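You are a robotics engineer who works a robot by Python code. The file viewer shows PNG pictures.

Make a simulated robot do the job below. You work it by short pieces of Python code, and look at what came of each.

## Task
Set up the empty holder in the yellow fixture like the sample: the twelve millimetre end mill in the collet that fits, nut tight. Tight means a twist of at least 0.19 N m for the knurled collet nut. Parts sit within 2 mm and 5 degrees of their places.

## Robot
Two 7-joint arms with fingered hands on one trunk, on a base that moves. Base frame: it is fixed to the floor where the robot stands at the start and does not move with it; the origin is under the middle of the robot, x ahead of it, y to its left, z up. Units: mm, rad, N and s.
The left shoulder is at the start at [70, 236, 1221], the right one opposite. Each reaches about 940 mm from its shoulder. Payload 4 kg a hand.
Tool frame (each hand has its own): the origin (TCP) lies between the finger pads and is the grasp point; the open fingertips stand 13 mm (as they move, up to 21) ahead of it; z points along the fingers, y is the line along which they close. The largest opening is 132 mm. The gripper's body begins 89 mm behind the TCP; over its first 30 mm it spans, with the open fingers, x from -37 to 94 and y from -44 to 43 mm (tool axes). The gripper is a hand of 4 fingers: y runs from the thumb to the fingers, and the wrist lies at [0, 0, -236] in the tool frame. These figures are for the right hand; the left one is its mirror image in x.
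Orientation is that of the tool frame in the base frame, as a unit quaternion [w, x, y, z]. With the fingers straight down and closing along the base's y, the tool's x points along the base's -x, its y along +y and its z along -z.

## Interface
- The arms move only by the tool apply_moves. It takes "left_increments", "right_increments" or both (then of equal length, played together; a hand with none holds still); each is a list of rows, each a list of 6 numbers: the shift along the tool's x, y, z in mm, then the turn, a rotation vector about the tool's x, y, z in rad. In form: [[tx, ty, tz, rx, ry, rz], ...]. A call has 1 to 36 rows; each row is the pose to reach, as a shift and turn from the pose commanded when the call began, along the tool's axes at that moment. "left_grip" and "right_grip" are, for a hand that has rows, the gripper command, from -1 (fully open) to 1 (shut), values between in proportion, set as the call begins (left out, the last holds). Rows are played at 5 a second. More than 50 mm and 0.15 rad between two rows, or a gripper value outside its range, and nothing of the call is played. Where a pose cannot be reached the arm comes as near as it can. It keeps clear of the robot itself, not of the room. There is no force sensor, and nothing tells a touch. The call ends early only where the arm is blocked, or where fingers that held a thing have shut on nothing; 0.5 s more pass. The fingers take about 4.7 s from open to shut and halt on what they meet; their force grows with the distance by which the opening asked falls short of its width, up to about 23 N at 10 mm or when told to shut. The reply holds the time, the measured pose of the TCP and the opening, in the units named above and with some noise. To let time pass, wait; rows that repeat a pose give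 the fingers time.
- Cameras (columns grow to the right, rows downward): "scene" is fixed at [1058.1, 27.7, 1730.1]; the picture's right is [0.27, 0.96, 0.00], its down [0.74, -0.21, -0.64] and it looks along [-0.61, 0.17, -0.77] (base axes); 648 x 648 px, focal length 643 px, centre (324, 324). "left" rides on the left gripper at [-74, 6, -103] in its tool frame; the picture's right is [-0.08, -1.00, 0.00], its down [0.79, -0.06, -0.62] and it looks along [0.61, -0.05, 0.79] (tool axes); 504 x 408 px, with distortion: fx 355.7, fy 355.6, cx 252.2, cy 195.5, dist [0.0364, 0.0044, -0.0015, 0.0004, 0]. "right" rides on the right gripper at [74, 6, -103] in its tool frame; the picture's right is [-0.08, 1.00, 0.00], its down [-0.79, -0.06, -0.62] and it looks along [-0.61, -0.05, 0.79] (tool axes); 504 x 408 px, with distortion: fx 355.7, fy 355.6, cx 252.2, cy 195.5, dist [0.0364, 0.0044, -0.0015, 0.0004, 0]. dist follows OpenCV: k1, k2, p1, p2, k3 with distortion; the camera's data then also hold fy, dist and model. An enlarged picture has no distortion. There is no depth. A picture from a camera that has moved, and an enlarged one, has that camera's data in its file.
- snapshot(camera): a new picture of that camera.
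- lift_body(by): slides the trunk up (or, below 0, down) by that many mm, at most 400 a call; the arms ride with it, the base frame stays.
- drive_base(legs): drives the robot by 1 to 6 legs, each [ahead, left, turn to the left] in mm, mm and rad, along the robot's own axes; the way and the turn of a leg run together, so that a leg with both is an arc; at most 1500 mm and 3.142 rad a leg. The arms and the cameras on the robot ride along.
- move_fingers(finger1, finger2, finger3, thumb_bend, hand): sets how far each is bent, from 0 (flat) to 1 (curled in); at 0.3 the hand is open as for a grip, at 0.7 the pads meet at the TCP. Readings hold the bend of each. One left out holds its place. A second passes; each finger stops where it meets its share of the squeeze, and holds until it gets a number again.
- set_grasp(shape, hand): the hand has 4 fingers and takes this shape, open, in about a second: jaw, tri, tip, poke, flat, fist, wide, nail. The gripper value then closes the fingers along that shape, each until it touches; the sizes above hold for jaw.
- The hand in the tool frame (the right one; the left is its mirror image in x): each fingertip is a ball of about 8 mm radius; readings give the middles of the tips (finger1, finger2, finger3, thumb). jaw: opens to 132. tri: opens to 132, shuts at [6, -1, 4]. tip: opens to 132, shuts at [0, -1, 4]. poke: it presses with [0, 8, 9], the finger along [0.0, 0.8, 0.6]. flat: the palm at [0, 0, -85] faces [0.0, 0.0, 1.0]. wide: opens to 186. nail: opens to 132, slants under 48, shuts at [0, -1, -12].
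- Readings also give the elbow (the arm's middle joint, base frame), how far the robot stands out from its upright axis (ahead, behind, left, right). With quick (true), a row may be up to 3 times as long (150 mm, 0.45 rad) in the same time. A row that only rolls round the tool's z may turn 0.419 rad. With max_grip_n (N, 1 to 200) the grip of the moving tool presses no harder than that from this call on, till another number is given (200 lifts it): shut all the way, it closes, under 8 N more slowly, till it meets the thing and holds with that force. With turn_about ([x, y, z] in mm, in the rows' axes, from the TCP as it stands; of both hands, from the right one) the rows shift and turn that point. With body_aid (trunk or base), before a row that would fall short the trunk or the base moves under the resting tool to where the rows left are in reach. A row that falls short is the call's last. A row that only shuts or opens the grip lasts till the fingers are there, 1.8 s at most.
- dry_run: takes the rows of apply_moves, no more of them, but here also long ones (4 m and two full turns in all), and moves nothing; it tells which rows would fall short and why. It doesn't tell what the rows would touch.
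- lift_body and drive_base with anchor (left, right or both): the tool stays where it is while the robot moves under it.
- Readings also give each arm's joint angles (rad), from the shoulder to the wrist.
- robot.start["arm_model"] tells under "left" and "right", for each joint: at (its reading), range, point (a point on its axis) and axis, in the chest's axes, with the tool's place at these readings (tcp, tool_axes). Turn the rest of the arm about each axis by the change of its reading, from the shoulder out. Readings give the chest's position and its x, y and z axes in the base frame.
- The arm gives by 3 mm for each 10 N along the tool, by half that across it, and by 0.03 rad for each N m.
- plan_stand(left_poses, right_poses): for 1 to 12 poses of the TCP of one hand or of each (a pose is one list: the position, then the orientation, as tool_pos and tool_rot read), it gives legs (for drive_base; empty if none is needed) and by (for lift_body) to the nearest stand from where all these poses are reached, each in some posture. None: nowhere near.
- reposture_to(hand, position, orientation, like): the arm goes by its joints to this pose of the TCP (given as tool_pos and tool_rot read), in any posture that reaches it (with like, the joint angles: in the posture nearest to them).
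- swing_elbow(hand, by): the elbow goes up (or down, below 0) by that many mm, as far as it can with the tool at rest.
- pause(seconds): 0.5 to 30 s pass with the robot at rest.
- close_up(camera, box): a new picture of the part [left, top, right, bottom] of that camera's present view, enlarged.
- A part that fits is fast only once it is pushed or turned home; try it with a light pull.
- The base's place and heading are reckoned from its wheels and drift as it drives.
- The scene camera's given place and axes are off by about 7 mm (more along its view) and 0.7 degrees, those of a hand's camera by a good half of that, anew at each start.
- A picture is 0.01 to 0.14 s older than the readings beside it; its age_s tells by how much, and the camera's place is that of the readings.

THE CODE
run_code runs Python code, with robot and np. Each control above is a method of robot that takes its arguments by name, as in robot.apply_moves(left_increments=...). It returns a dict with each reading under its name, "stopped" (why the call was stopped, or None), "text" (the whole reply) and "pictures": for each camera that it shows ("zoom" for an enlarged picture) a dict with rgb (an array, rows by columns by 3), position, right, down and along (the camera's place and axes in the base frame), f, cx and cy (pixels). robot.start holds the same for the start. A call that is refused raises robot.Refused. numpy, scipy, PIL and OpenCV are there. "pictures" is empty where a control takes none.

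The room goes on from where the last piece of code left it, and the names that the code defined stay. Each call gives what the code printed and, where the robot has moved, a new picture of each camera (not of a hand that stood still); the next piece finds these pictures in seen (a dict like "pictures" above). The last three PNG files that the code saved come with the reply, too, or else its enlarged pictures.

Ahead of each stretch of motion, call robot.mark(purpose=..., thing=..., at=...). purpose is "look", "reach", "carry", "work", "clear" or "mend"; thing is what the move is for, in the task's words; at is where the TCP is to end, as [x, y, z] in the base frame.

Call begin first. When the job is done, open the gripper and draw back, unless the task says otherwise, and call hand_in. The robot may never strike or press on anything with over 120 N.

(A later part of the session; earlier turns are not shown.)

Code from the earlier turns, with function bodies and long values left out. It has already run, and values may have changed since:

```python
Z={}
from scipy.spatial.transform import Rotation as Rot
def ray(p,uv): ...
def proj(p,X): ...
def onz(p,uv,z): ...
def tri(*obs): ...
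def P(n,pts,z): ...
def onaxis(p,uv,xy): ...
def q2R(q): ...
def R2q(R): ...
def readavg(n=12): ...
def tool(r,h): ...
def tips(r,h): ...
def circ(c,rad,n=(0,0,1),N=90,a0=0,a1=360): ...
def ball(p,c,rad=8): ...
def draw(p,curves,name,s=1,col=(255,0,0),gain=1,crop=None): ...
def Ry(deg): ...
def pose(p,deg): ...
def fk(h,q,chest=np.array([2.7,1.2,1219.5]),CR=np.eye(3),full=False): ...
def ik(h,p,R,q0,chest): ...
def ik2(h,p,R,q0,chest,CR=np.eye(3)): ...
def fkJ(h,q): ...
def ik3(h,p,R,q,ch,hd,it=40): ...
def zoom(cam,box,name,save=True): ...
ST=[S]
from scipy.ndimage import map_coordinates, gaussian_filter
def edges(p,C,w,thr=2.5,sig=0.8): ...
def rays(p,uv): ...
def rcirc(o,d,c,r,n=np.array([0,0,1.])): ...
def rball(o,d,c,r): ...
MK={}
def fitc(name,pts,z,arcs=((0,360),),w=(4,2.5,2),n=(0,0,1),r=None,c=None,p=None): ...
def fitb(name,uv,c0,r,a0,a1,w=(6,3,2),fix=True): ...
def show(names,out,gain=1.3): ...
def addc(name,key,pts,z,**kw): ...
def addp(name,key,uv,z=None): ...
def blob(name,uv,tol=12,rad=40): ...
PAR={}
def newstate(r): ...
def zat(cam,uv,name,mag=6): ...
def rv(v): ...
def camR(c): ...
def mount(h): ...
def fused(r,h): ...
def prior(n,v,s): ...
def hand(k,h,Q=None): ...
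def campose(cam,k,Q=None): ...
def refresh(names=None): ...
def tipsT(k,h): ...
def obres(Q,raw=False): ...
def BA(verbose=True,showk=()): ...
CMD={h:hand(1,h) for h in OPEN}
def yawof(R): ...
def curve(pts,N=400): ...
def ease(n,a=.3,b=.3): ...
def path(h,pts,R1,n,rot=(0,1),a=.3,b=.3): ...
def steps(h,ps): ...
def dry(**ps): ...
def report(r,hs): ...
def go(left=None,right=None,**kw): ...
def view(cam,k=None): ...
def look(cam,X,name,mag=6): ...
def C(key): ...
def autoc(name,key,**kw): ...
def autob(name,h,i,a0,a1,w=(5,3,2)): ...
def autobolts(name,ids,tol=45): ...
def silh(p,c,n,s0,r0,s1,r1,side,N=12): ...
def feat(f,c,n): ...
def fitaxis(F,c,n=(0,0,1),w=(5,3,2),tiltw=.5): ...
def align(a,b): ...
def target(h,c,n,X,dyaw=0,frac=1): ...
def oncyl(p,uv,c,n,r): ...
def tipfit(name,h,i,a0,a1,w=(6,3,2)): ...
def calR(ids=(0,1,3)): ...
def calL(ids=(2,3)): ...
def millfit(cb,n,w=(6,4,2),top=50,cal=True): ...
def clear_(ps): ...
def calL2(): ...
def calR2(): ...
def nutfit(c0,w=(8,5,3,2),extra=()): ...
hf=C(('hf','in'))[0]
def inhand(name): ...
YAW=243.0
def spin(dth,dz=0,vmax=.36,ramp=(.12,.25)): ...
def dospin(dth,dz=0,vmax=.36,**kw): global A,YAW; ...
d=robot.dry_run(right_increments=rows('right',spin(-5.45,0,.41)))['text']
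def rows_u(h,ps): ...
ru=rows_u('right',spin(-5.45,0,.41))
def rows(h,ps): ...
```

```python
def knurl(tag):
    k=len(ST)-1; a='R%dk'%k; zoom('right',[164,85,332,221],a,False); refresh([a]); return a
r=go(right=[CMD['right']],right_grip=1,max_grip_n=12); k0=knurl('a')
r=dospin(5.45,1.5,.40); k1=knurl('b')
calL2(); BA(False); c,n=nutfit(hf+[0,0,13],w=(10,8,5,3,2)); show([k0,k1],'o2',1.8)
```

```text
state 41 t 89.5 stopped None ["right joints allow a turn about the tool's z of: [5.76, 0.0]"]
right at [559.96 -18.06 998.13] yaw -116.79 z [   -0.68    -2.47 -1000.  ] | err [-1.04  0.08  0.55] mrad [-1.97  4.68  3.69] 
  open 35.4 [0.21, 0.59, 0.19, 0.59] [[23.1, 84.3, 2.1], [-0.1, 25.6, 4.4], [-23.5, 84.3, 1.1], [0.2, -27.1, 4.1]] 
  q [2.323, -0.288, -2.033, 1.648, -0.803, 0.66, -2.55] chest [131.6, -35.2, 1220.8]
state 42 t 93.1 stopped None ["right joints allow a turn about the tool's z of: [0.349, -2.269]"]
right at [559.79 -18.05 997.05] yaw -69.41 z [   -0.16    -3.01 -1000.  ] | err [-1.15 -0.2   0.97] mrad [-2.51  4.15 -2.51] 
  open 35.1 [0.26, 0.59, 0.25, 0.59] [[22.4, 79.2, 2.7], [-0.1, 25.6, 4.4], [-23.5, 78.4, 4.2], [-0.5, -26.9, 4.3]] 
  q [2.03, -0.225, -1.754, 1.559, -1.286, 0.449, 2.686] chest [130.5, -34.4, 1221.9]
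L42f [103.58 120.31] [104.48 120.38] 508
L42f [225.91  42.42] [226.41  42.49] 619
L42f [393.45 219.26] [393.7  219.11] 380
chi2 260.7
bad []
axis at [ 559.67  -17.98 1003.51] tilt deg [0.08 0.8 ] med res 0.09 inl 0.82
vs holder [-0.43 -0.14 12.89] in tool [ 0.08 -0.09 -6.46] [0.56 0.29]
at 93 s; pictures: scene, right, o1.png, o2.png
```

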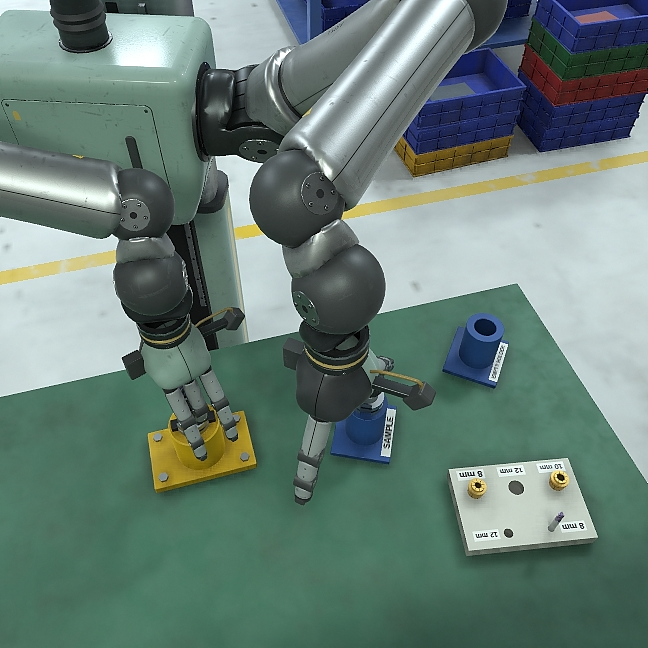

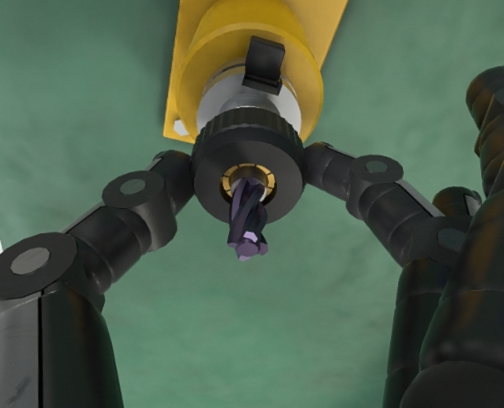

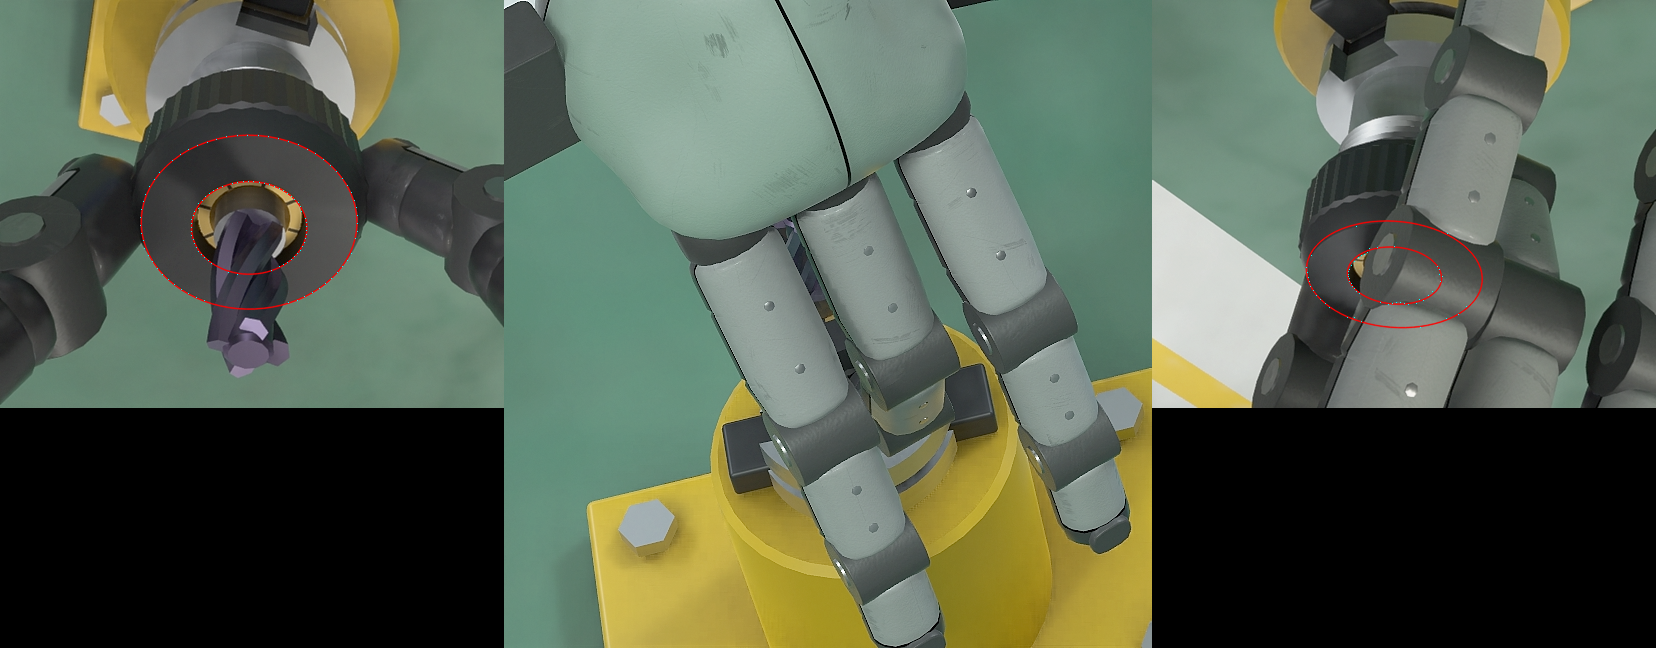

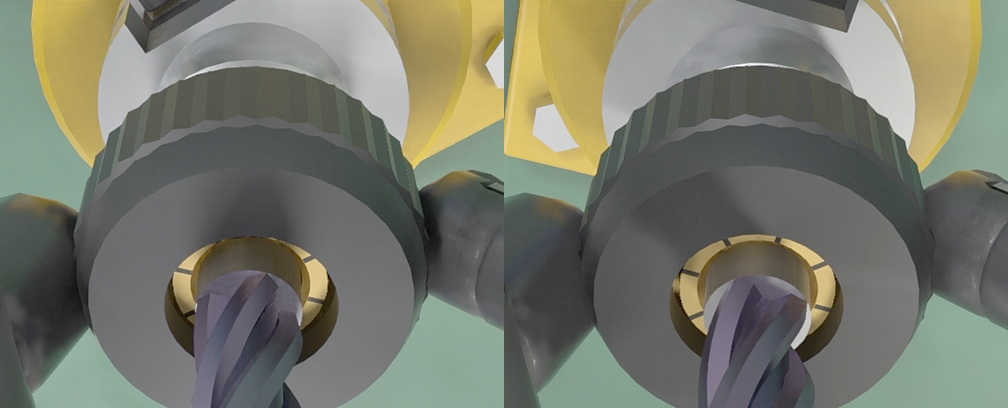

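```python
r=go(right=[CMD['right']],right_grip=0.2)
r=dospin(-5.45,0,.41)
r=go(right=[CMD['right']],right_grip=1,max_grip_n=12); k0=knurl('a')
calL2(); calR2(); BA(False); c,n=nutfit(hf+[0,0,13],extra=[('c',0,9.9,60,120)],w=(8,5,3,2))
r=dospin(5.45,1.3,.40); k1=knurl('b')
calL2(); BA(False); c,n=nutfit(hf+[0,0,11.6],w=(10,8,5,3,2)); show([k0,k1],'o2',1.8)
```

```text
state 43 t 94.8 stopped None ["right joints allow a turn about the tool's z of: [0.349, -2.269]"]
right at [560.3  -17.71 998.55] yaw -69.29 z [   -1.08    -1.73 -1000.  ] | err [-0.64  0.14  2.47] mrad [-1.23  5.08 -0.47] 
  open 51.7 [0.02, 0.54, 0.04, 0.54] [[22.8, 100.7, -12.0], [-0.7, 34.3, 6.0], [-23.2, 99.1, -9.2], [-0.4, -35.9, 3.9]] 
  q [2.032, -0.227, -1.752, 1.557, -1.286, 0.45, 2.683] chest [130.5, -34.5, 1222.0]
state 44 t 98.5 stopped None ["right joints allow a turn about the tool's z of: [5.76, 0.0]"]
right at [559.09 -18.84 997.93] yaw -116.73 z [   2.18   -5.   -999.99] | err [-1.92 -0.7   1.85] mrad [-4.51  1.84  4.65] 
  open 51.7 [0.02, 0.54, 0.02, 0.54] [[23.2, 102.3, -12.0], [-0.7, 34.3, 6.0], [-23.0, 100.0, -10.0], [-0.4, -35.9, 3.9]] 
  q [2.335, -0.291, -2.046, 1.656, -0.78, 0.658, -2.534] chest [130.1, -34.8, 1222.1]
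state 45 t 100.0 stopped None ["right joints allow a turn about the tool's z of: [5.76, 0.0]"]
right at [560.16 -18.73 998.03] yaw -116.98 z [   2.78   -1.75 -999.99] | err [-0.84 -0.59  1.95] mrad [-1.26  1.22  0.31] 
  open 35.0 [0.1, 0.6, 0.12, 0.59] [[22.2, 94.8, -5.1], [0.2, 24.7, 6.0], [-24.3, 92.1, -3.2], [0.3, -27.8, 4.5]] 
  q [2.335, -0.291, -2.046, 1.655, -0.78, 0.658, -2.532] chest [130.3, -34.9, 1222.1]
L45f [103.57 120.37] [104.34 120.65] 493
L45f [225.85  42.49] [226.19  42.73] 618
L45f [393.38 219.33] [393.48 219.42] 373
R45f [406.41 188.73] [405.67 187.44] 764
R45f c [560.02 -17.4 ] z 958.5 r 23.05 n 18 / 18 rms 0.05
chi2 263.1
bad []
axis at [ 559.72  -18.34 1003.65] tilt deg [0.35 0.11] med res 0.07 inl 0.86
vs holder [-0.39 -0.51 13.04] in tool [ 0.44 -0.81 -5.53] [0.22 0.46]
state 46 t 103.7 stopped None ["right joints allow a turn about the tool's z of: [0.349, -2.094]"]
right at [560.31 -18.23 996.38] yaw -69.50 z [   1.52   -3.7  -999.99] | err [-0.63 -0.38  1.6 ] mrad [-3.18  2.47 -4.17] 
  open 34.5 [0.26, 0.6, 0.25, 0.59] [[22.8, 78.1, 3.5], [0.2, 24.7, 6.0], [-22.3, 79.5, 3.0], [0.3, -27.8, 4.5]] 
  q [2.049, -0.225, -1.772, 1.569, -1.257, 0.461, 2.702] chest [130.7, -35.0, 1220.7]
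L46f [103.81 120.35] [104.65 120.84] 515
L46f [226.03  42.46] [226.64  42.94] 636
L46f [393.7  219.29] [393.92 219.59] 383
chi2 263.7
bad []
axis at [ 559.87  -17.92 1002.31] tilt deg [0.29 1.12] med res 0.07 inl 0.83
vs holder [-0.23 -0.09 11.69] in tool [ 0.43 -0.31 -5.93] [0.71 0.67]
at 104 s; pictures: scene, o1.png, o2.png
```

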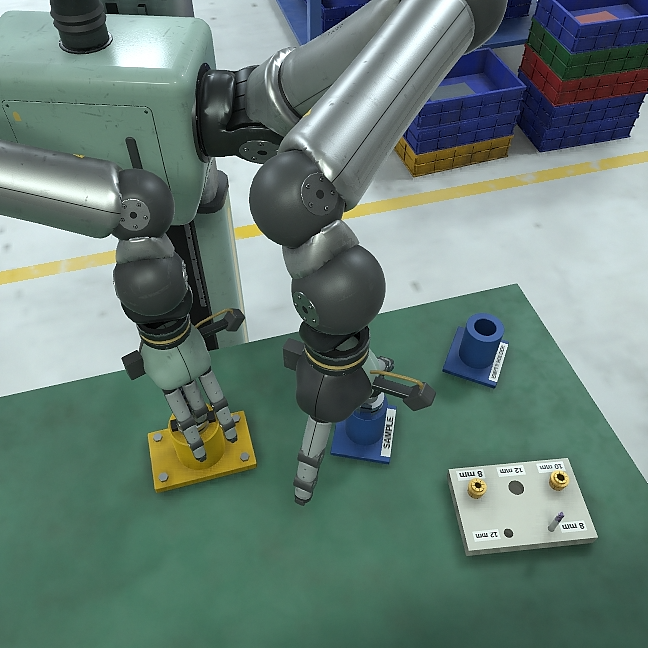

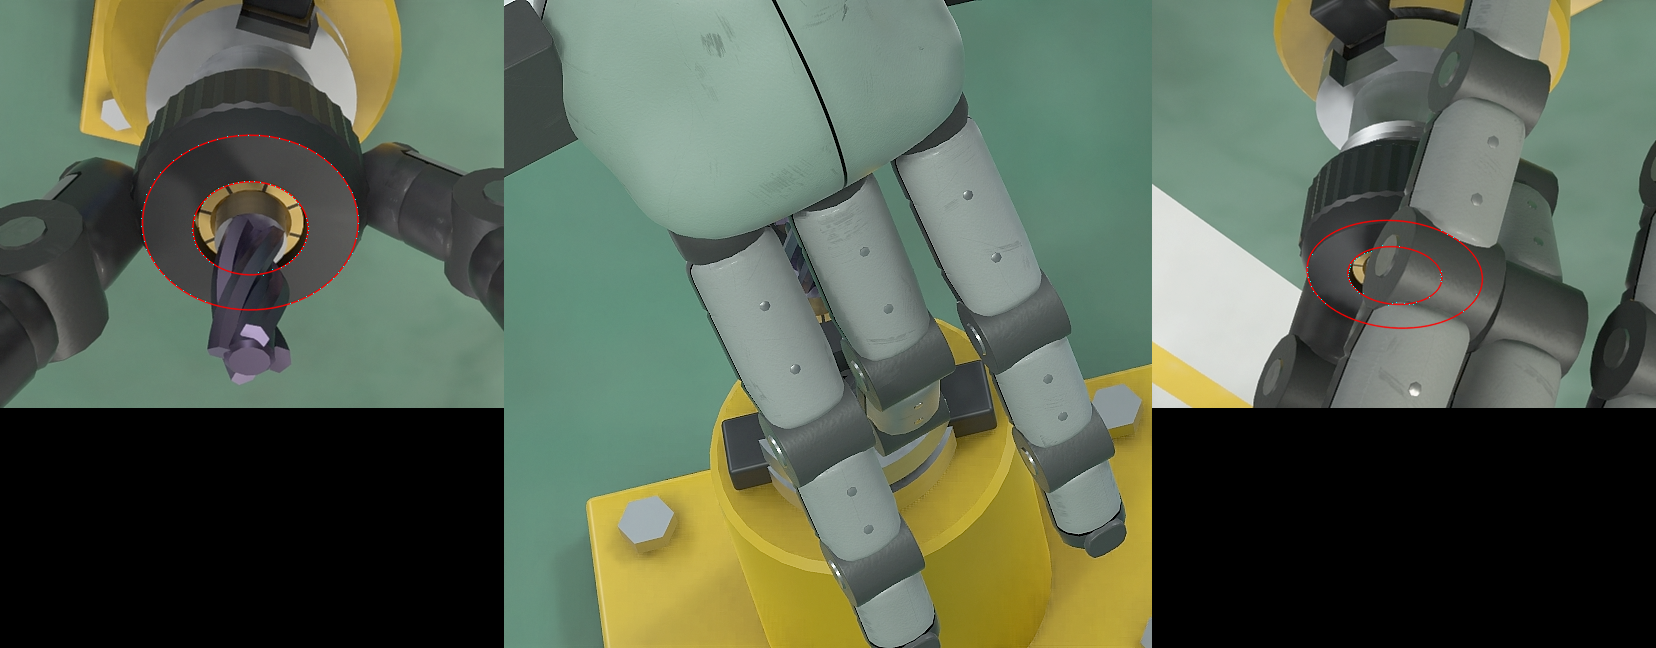

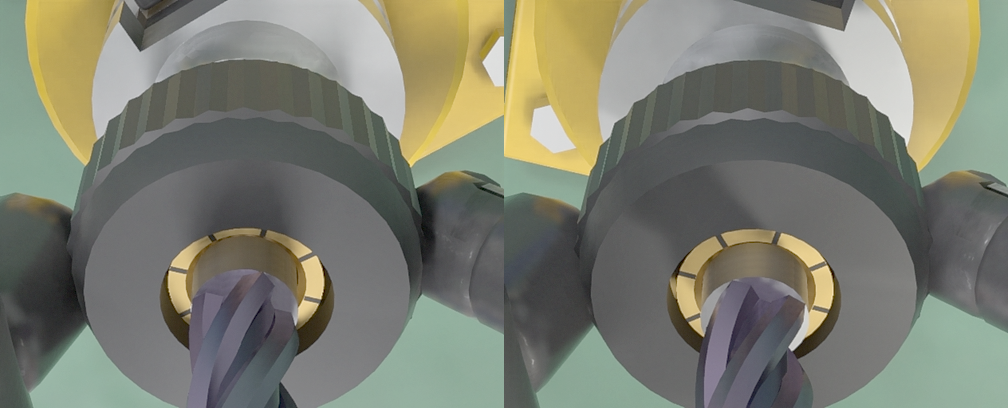

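```python
r=go(right=[CMD['right']],right_grip=0.2)
r=dospin(-5.45,0,.41)
r=go(right=[CMD['right']],right_grip=1,max_grip_n=200); k0=knurl('a')
calL2(); calR2(); BA(False); c,n=nutfit(hf+[0,0,11.7],extra=[('c',0,9.9,60,120)],w=(8,5,3,2))
r=dospin(2.2,.5,.30); k1=knurl('b'); show([k0,k1],'o2',1.8)
```

```text
state 47 t 105.4 stopped None ["right joints allow a turn about the tool's z of: [0.349, -2.094]"]
right at [560.12 -19.01 996.78] yaw -69.34 z [   0.71   -3.9  -999.99] | err [-0.82 -1.16  2.  ] mrad [-3.39  3.29 -1.39] 
  open 54.0 [0.02, 0.54, 0.03, 0.54] [[23.1, 101.7, -11.9], [0.1, 34.7, 4.6], [-23.6, 99.7, -9.6], [0.6, -36.9, 3.1]] 
  q [2.049, -0.227, -1.772, 1.567, -1.257, 0.463, 2.7] chest [130.3, -34.9, 1220.7]
state 48 t 109.0 stopped None ["right joints allow a turn about the tool's z of: [5.76, 0.0]"]
right at [560.49 -18.63 996.01] yaw -116.79 z [  -0.37   -4.92 -999.99] | err [-0.51 -0.49  1.23] mrad [-4.43  4.38  3.63] 
  open 54.0 [0.01, 0.54, 0.01, 0.54] [[23.4, 103.3, -11.7], [0.1, 34.7, 4.6], [-22.7, 103.7, -12.1], [0.6, -36.9, 3.1]] 
  q [2.325, -0.293, -2.042, 1.648, -0.792, 0.658, -2.543] chest [130.2, -34.8, 1220.7]
state 49 t 110.5 stopped None ["right joints allow a turn about the tool's z of: [5.76, 0.0]"]
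right at [559.32 -19.47 995.78] yaw -116.99 z [  -0.3    -4.93 -999.99] | err [-1.68 -1.33  1.  ] mrad [-4.43  4.3   0.11] 
  open 38.5 [0.08, 0.6, 0.09, 0.58] [[23.8, 95.8, -5.4], [-0.8, 24.6, 4.4], [-22.3, 93.8, -5.4], [0.6, -28.8, 2.5]] 
  q [2.325, -0.293, -2.042, 1.649, -0.792, 0.656, -2.538] chest [131.0, -34.5, 1221.4]
L49f [103.51 120.48] [104.26 120.74] 498
L49f [225.82  42.51] [226.16  42.84] 624
L49f [393.46 219.49] [393.52 219.63] 376
R49f [409.24 187.09] [408.86 189.09] 760
R49f c [559.34 -18.63] z 958.5 r 23.14 n 18 / 18 rms 0.04
chi2 269.4
bad [('L2f', ('left', 1), 5.1)]
axis at [ 559.85  -18.26 1002.5 ] tilt deg [0.24 0.16] med res 0.07 inl 0.96
vs holder [-0.23 -0.4  11.88] in tool [ 0.55 -0.33 -7.05] [-0.01  0.25]
state 50 t 112.8 stopped None ["right joints allow a turn about the tool's z of: [3.491, -1.92]"]
right at [559.86 -18.3  995.05] yaw 116.91 z [    2.32    -0.16 -1000.  ] | err [-0.52  0.02  0.77] mrad [ 0.34  1.68 -0.74] 
  open 37.1 [0.27, 0.6, 0.19, 0.59] [[22.7, 76.7, 4.9], [-0.5, 25.7, 5.0], [-21.9, 84.5, 2.9], [0.6, -28.8, 2.5]] 
  q [2.063, -0.225, -1.785, 1.58, -1.232, 0.469, -0.538] chest [129.5, -35.1, 1221.6]
at 113 s; pictures: scene, right, o1.png, o2.png
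```

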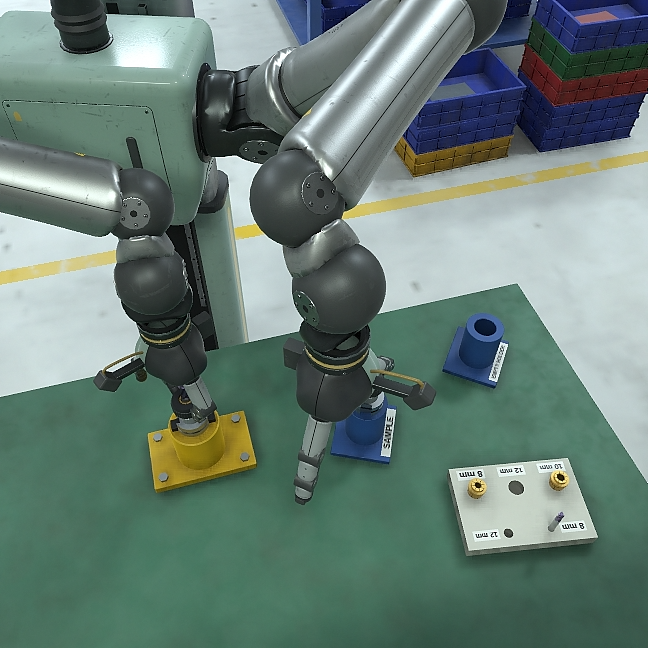

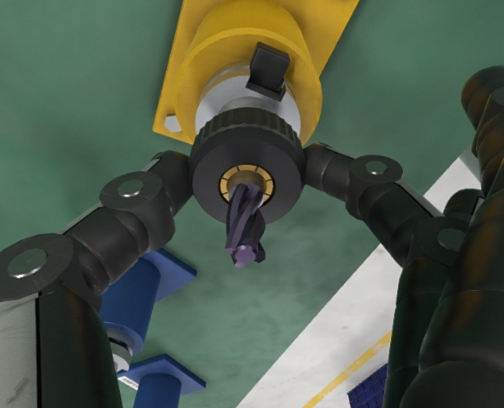

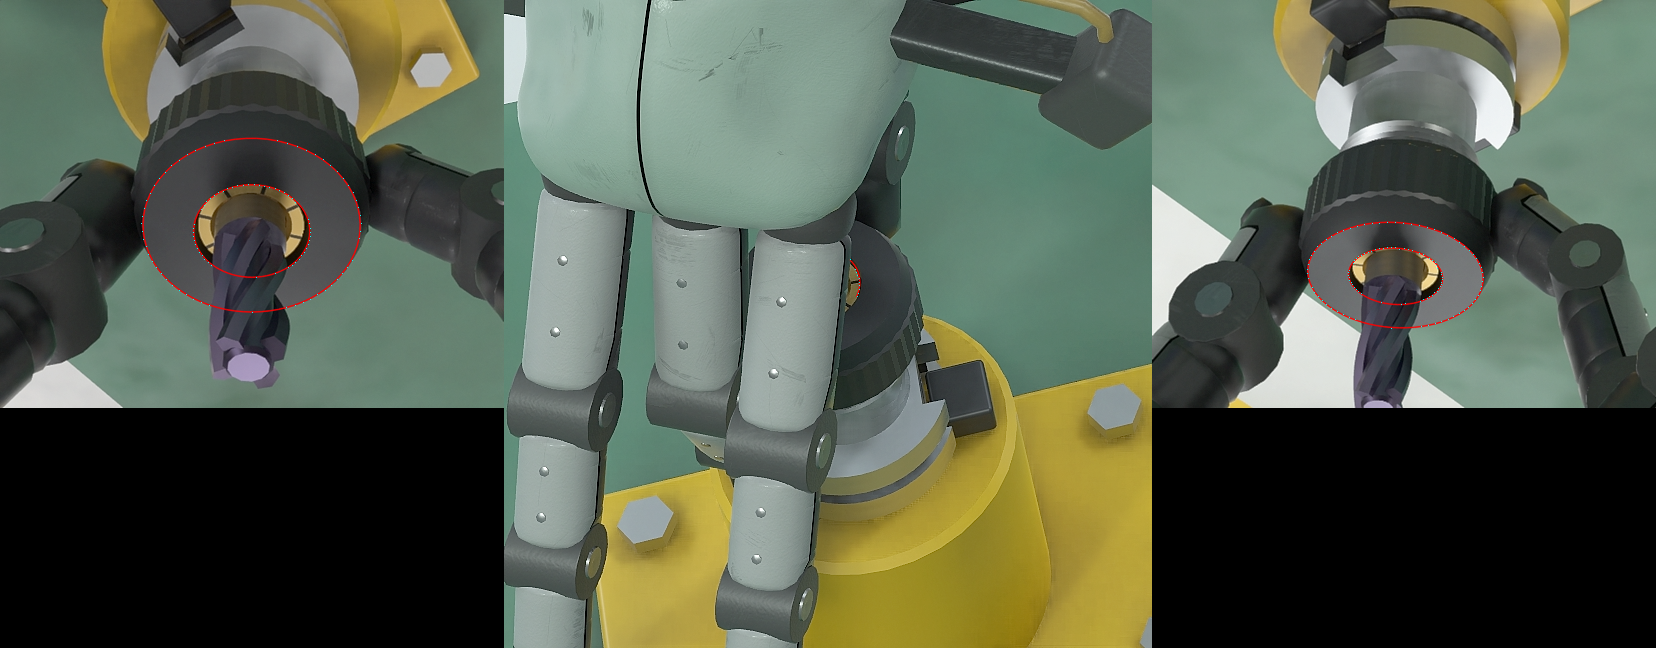

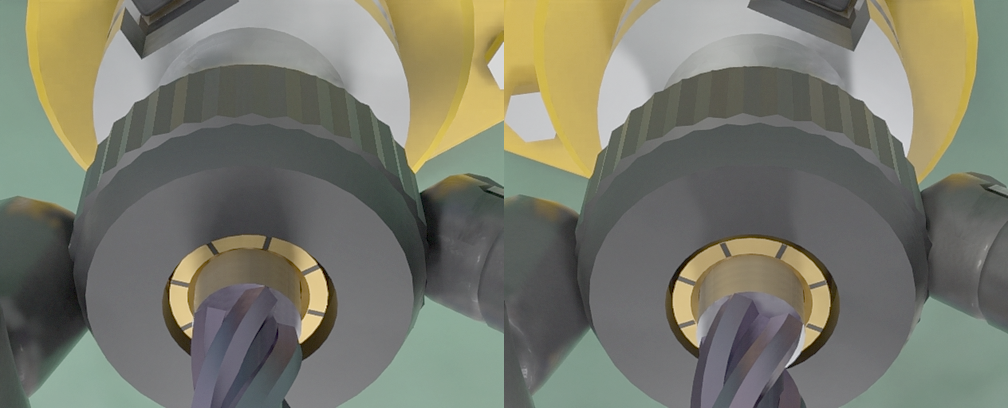

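```python
import io,contextlib
def kphase(name,N=None):
    p=Z[name]; hp,R=hand(p['k'],'right')
    with contextlib.redirect_stdout(io.StringIO()): c,n=fitaxis([(name,'c',0,18.47,0,360),(name,'c',0,9.9,0,360)],hp+R@[0,-.4,-6.6],w=(10,6,3,2),tiltw=20)
    MK.pop(name); t=np.radians(np.arange(-50,50,.25)); g=p['rgb'].astype(float).mean(2); v=0
    for rr in(20.7,21.0):
        uv=proj(p,c-4.3*n+rr*(np.outer(np.cos(t),R[:,0])+np.outer(np.sin(t),R[:,1]))); v=v+map_coordinates(g,[uv[:,1]-.5,uv[:,0]-.5],order=1)
    v=(v-gaussian_filter(v,30))*np.hanning(len(v)); F={m:(v*np.exp(1j*m*t)).sum() for m in range(20,50)}; N=N or max(F,key=lambda m:abs(F[m]))
    return N,round(float(np.degrees(np.angle(F[N]))/N),2),round(abs(F[N]))
print([kphase('R%dk'%k) for k in(41,42,45,46,49,50)])
def lag():
    p,R=hand(len(ST)-1,'right'); return 1000*Rot.from_matrix(R@CMD['right'][1].T).as_rotvec()[2]
r=dospin(.5,.12,.13); k2=knurl('b'); print('lag',lag(),kphase(k2)); show([k1,k2],'o2',1.8)
```

```text
[(37, 1.61, 837), (37, 1.69, 861), (37, 4.03, 874), (37, 3.15, 1036), (37, -4.2, 886), (38, 2.22, 1232)]
state 51 t 114.0 stopped None ["right joints allow a turn about the tool's z of: [3.142, -2.094]"]
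right at [559.08 -18.23 995.21] yaw 88.44 z [   1.01    3.06 -999.99] | err [-1.22 -0.07  1.05] mrad [3.55 2.98 2.36] 
  open 36.0 [0.27, 0.6, 0.18, 0.59] [[22.7, 76.7, 4.9], [-0.5, 25.7, 5.0], [-21.9, 84.5, 2.9], [0.3, -27.1, 3.2]] 
  q [2.047, -0.222, -1.772, 1.578, -1.25, 0.457, -0.049] chest [130.9, -34.1, 1221.7]
lag 2.3576172975138707 (38, 4.04, 1117)
at 114 s; pictures: scene, right, o2.png
```

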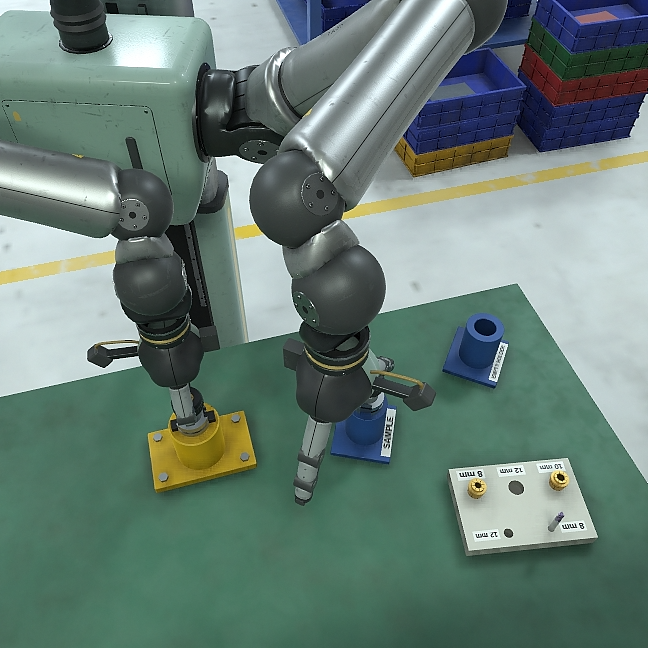

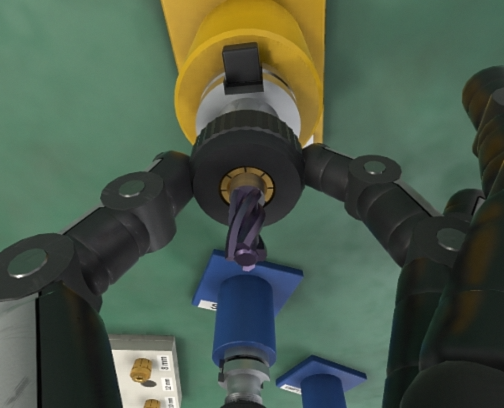

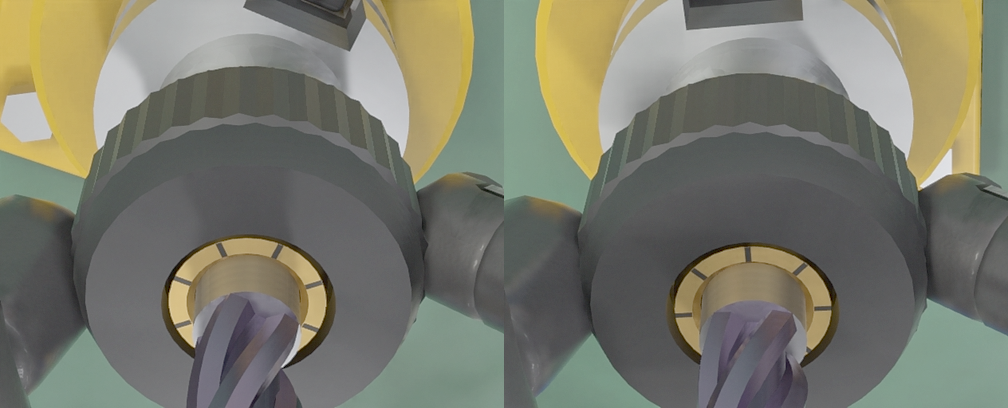

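```python
def sphase(tag):
    k=len(ST)-1; a='S%dk'%k; look('scene',hf+[0,0,0],a); b='L%dk'%k; look('left',hf+[0,0,-3],b,6); return a,b
s1,l1=sphase(0)
r=go(right=spin(.07,0,.07,())); YAW-=np.degrees(.07); k3=knurl('b'); s2,l2=sphase(0); print('lag',lag(),kphase(k2,36),kphase(k3,36)); show([k2,k3],'o2',1.8); show([l1,l2],'o1',1.8)
```

```text
state 52 t 114.5 stopped None ["right joints allow a turn about the tool's z of: [2.967, -2.094]"]
right at [559.78 -18.45 994.82] yaw 84.55 z [   4.01   -0.74 -999.99] | err [-0.51 -0.32  0.66] mrad [-0.26 -0.01  4.47] 
  open 36.0 [0.27, 0.6, 0.18, 0.59] [[22.7, 76.7, 4.9], [-0.5, 25.7, 5.0], [-21.9, 84.5, 2.9], [0.3, -27.1, 3.2]] 
  q [2.04, -0.223, -1.765, 1.573, -1.264, 0.449, 0.016] chest [130.6, -34.1, 1221.7]
lag 4.470197152900232 (36, 4.2, 1019) (36, 4.14, 1135)
at 114 s; pictures: scene, right, o2.png, o1.png
```

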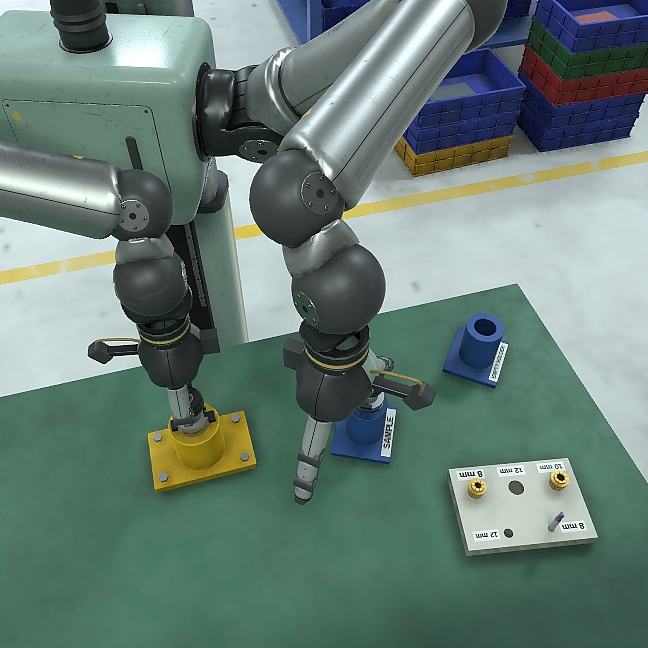

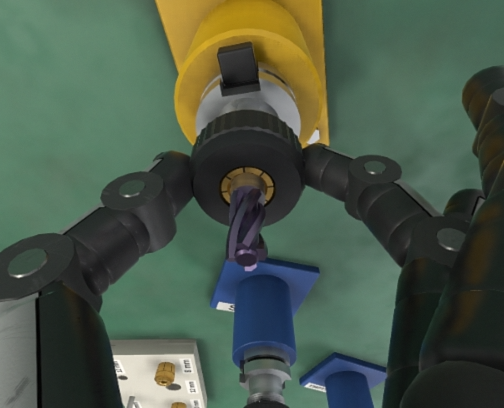

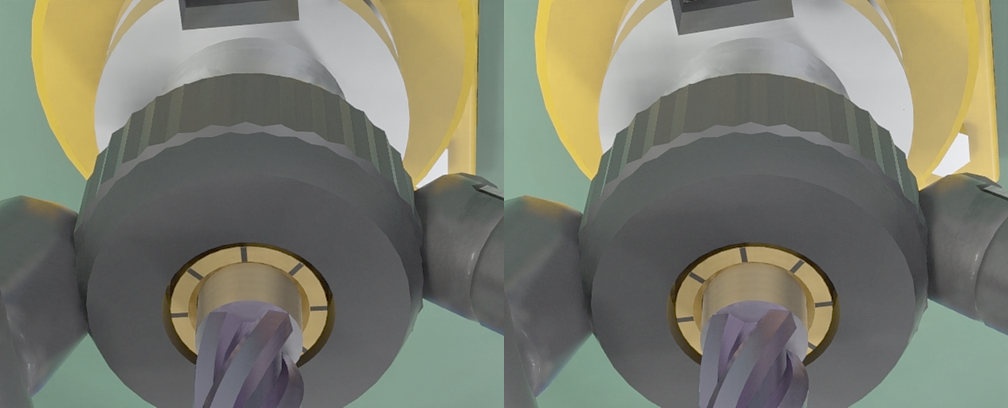

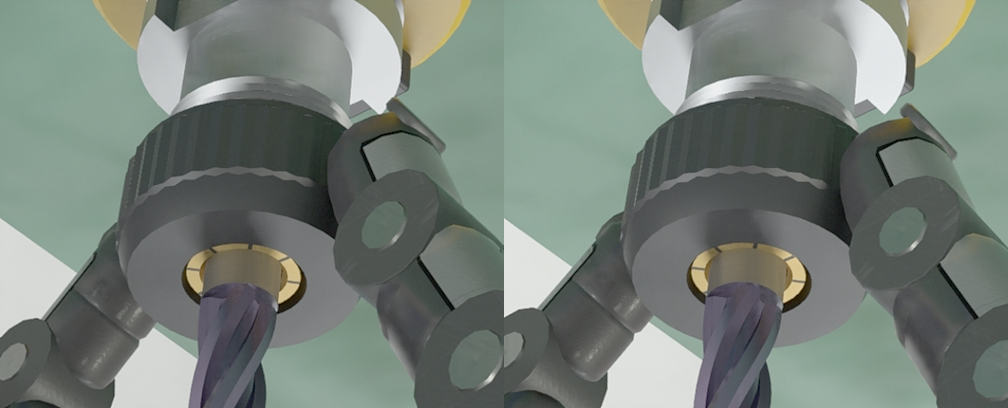

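```python
r=go(right=spin(.26,0,.09,())); YAW-=np.degrees(.26); k4=knurl('b'); s3,l3=sphase(0); print('lag',lag(),kphase(k4,36)); show([k3,k4],'o2',1.8); show([l2,l3],'o1',1.8)
```

```text
state 53 t 115.4 stopped None ["right joints allow a turn about the tool's z of: [2.793, -1.92]"]
right at [560.11 -18.16 995.79] yaw 70.30 z [   -0.41     3.1  -1000.  ] | err [-0.18 -0.12  1.63] mrad [ 3.57  4.39 15.75] 
  open 36.6 [0.27, 0.6, 0.18, 0.59] [[22.7, 76.7, 4.9], [-0.5, 25.7, 5.0], [-21.9, 84.5, 2.9], [0.3, -27.1, 3.2]] 
  q [2.059, -0.223, -1.784, 1.578, -1.232, 0.469, 0.272] chest [130.5, -33.9, 1221.4]
lag 15.753653791540586 (36, 0.55, 878)
at 115 s; pictures: scene, right, o2.png, o1.png
```

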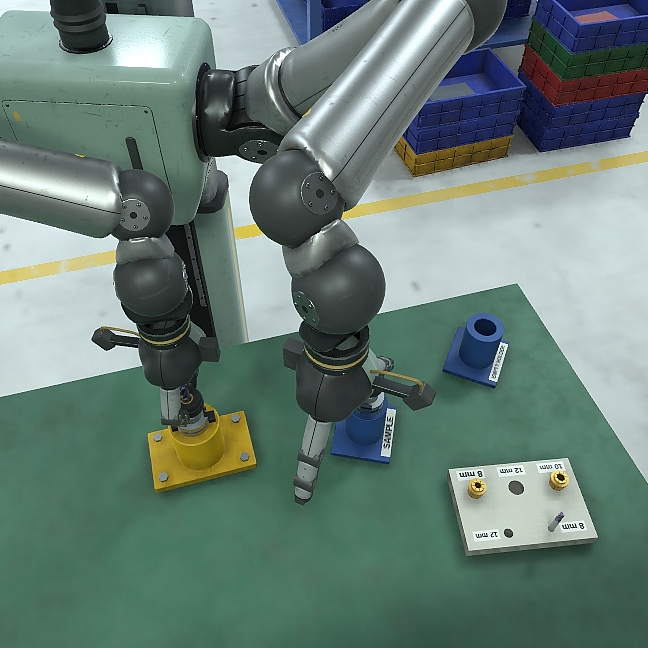

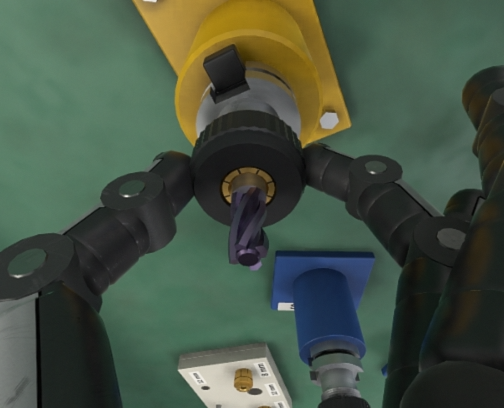

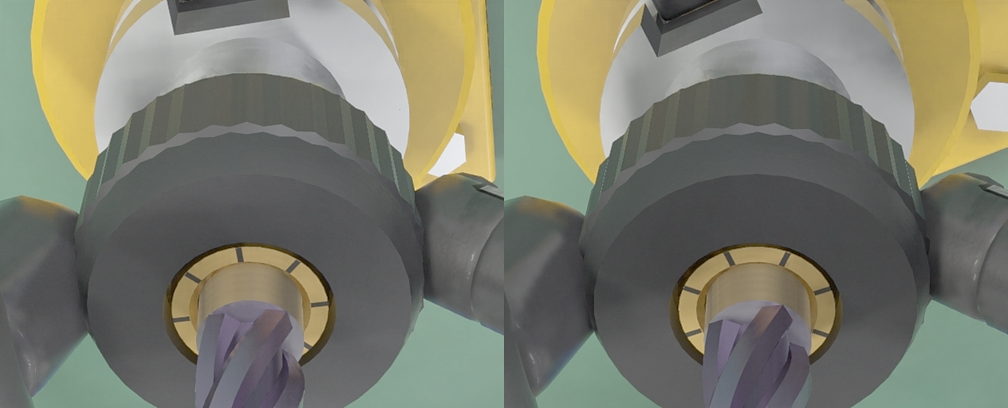

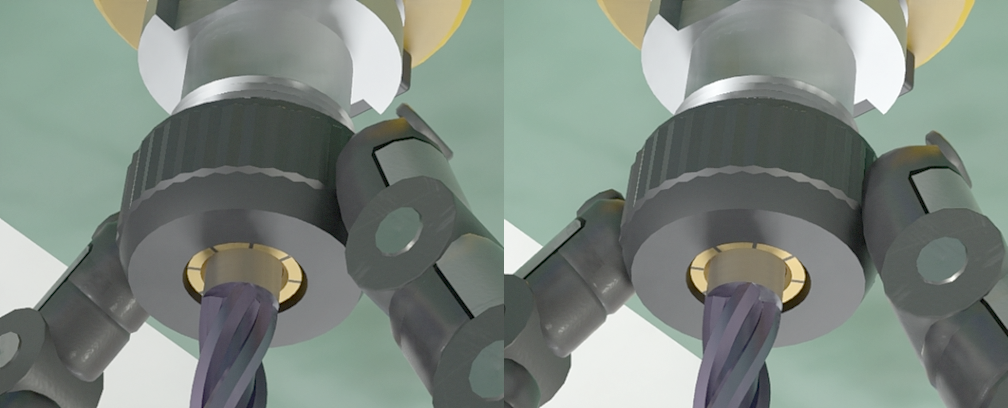

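```python
robot.mark(purpose='clear',thing='collet nut',at=[470,-150,1110])
r=go(right=[CMD['right']],right_grip=0.15); print('lag',lag()); s4,l4=sphase(0)
calL2(); BA(False); c,n=nutfit(hf+[0,0,11.1],extra=[('c',0,9.9,0,150)],w=(8,5,3,2)); show([l3,l4],'o2',1.8)
```

```text
state 54 t 117.1 stopped None ["right joints allow a turn about the tool's z of: [2.793, -1.92]"]
right at [560.15 -18.87 996.18] yaw 69.32 z [   1.73    3.45 -999.99] | err [-0.14 -0.83  2.02] mrad [ 3.95  2.28 -1.29] 
  open 55.5 [0.02, 0.53, 0.01, 0.53] [[22.3, 102.3, -11.6], [0.3, 36.1, 5.5], [-22.5, 101.8, -11.9], [-0.3, -37.0, 2.5]] 
  q [2.058, -0.222, -1.782, 1.578, -1.236, 0.468, 0.286] chest [130.5, -34.1, 1221.4]
lag -1.2925293389271661
L54f [103.62 120.47] [104.27 120.75] 501
L54f [225.84  42.59] [226.15  42.84] 630
L54f [393.35 219.38] [393.46 219.47] 375
chi2 269.8
bad [('L2f', ('left', 1), 5.1)]
axis at [ 560.55  -17.57 1002.48] tilt deg [-0.17 -0.19] med res 0.08 inl 0.90
vs holder [ 0.47  0.29 11.85] in tool [-1.39  0.09 -6.29] [0.02 0.07]
at 117 s; pictures: scene, right, o1.png, o2.png
```

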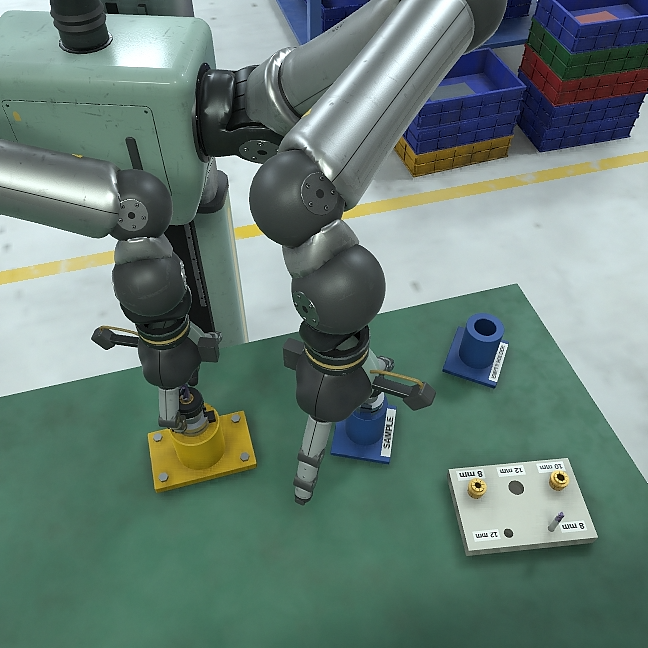

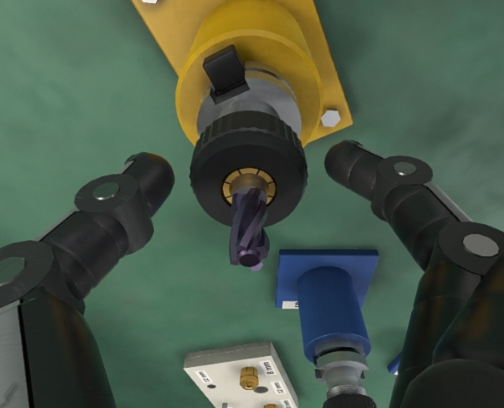

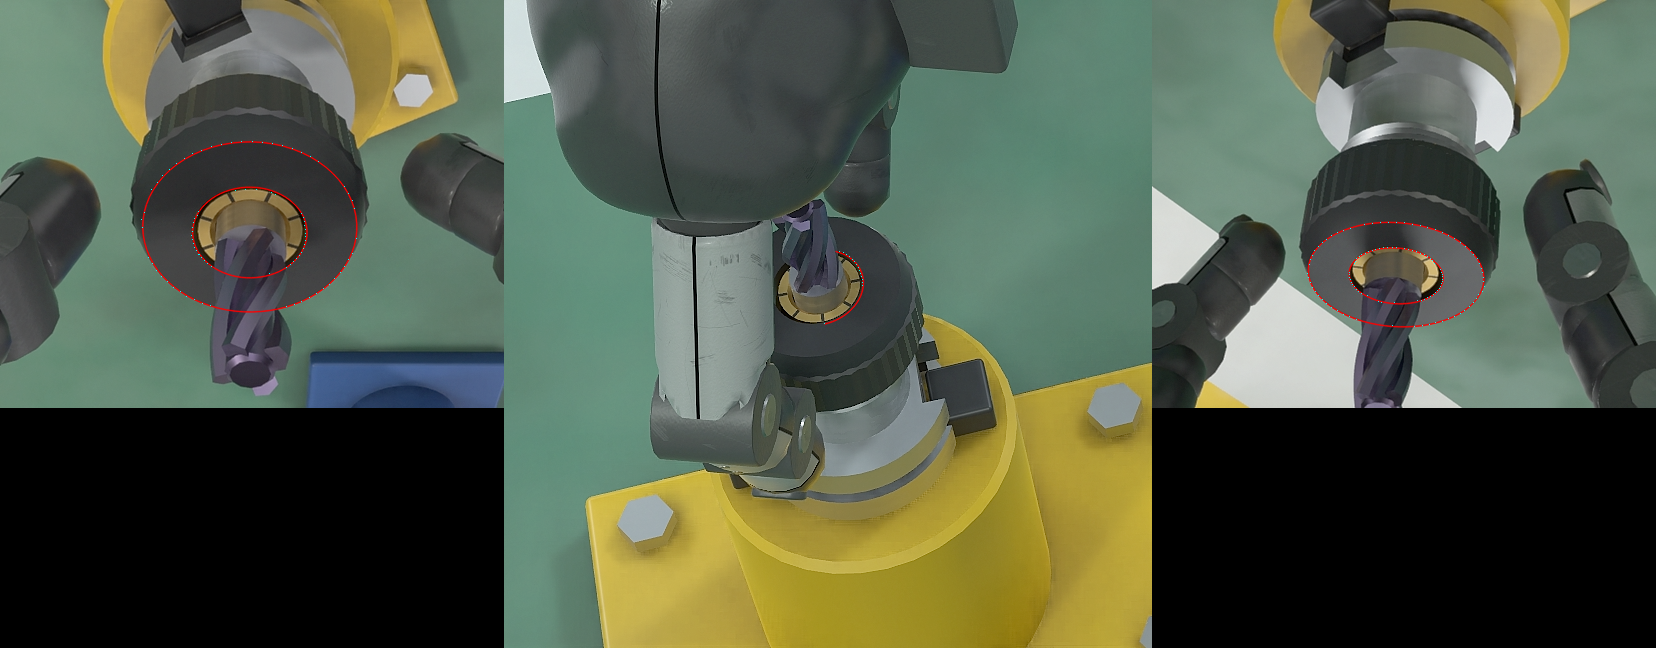

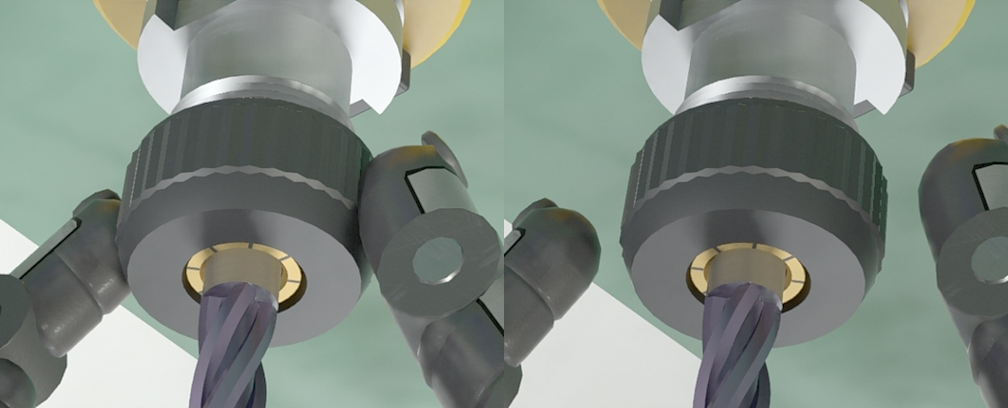

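```python
p0=CMD['right'][0]; pl=path('right',[p0+[0,0,95],(545,-45,1110),(470,-170,1110)],None,12)
d=robot.dry_run(right_increments=rows('right',pl))['text']; print(steps('right',pl),d)
if d.startswith('every row'):
    robot.mark(purpose='clear',thing='collet nut',at=[470,-170,1110])
    r=go(right=pl,right_grip=-1); k=len(ST)-1
    calL2(); look('right',(558,-16,890),'RFf',3); autobolts('RFf',(0,3),25); BA(False)
    look('scene',hf+[0,0,-5],'SF'); look('left',hf,'LF',3); look('right',hf,'RF',3); look('scene',np.r_[PAR['ax_samp'],985],'SFs')
    show(['SF','LF','RF'],'o1',1.2); print([proj(Z[q],PAR['p_ftip']) for q in('SF','LF','RF')])
    c,n=fitaxis([(q,'c',0,9.9,0,360) for q in('SF','LF','RF')]+[(q,'c',0,18.47,0,360) for q in('SF','LF','RF')]+[('SF','c',-43.3,23,-60,60),('LF','c',-43.3,23,-20,60)],hf+[0,0,11.2],w=(4,3,2)); print('nut top vs holder rim',c-hf,'vs fixture',c[:2]-PAR['ax_fix'],'sample',PAR['c_samp_hole'][0]-PAR['c_hold_in'][0])
```

```text
(np.float64(29.785710456034142), 0.0) every row is in reach
right fingertips at the last pose, as now bent (base frame): [[365.0, -156.0, 1123.0], [435.0, -158.0, 1106.0], [381.0, -113.0, 1123.0], [503.0, -183.0, 1108.0]]
state 55 t 120.1 stopped None ["right joints allow a turn about the tool's z of: [2.618, -3.491]"]
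right at [ 469.   -170.34 1112.68] yaw 69.39 z [   0.8     3.98 -999.99] | err [-1.   -0.34  2.68] mrad [ 4.48  3.2  -0.01] 
  open 132.1 [0.02, 0.3, 0.01, 0.27] [[22.3, 102.3, -11.6], [-0.5, 74.3, 5.0], [-23.1, 104.2, -12.1], [-0.2, -75.4, 3.5]] 
  q [2.403, 0.3, -1.765, 2.107, -1.178, 0.705, 0.33] chest [129.8, -35.2, 1220.0]
L55f [103.6  120.29] [103.95 120.38] 506
L55f [225.88  42.4 ] [225.87  42.56] 635
L55f [393.45 219.2 ] [393.33 219.22] 379
RFf [253.11  16.58] [253.8   17.71] 835
RFf [93.55 87.93] [93.34 88.82] 728
chi2 271.4
bad [('L2f', ('left', 1), 5.1)]
[array([[290.58, 203.96]]), array([[235.55, 327.26]]), array([[246.74, 320.73]])]
axis at [ 560.28  -17.65 1002.4 ] tilt deg [-0.21  0.12] med res 0.14 inl 0.70
nut top vs holder rim [ 0.21  0.18 11.77] vs fixture [ 0.29 -0.17] sample 11.762986297996576
at 120 s; pictures: scene, right, o1.png
```

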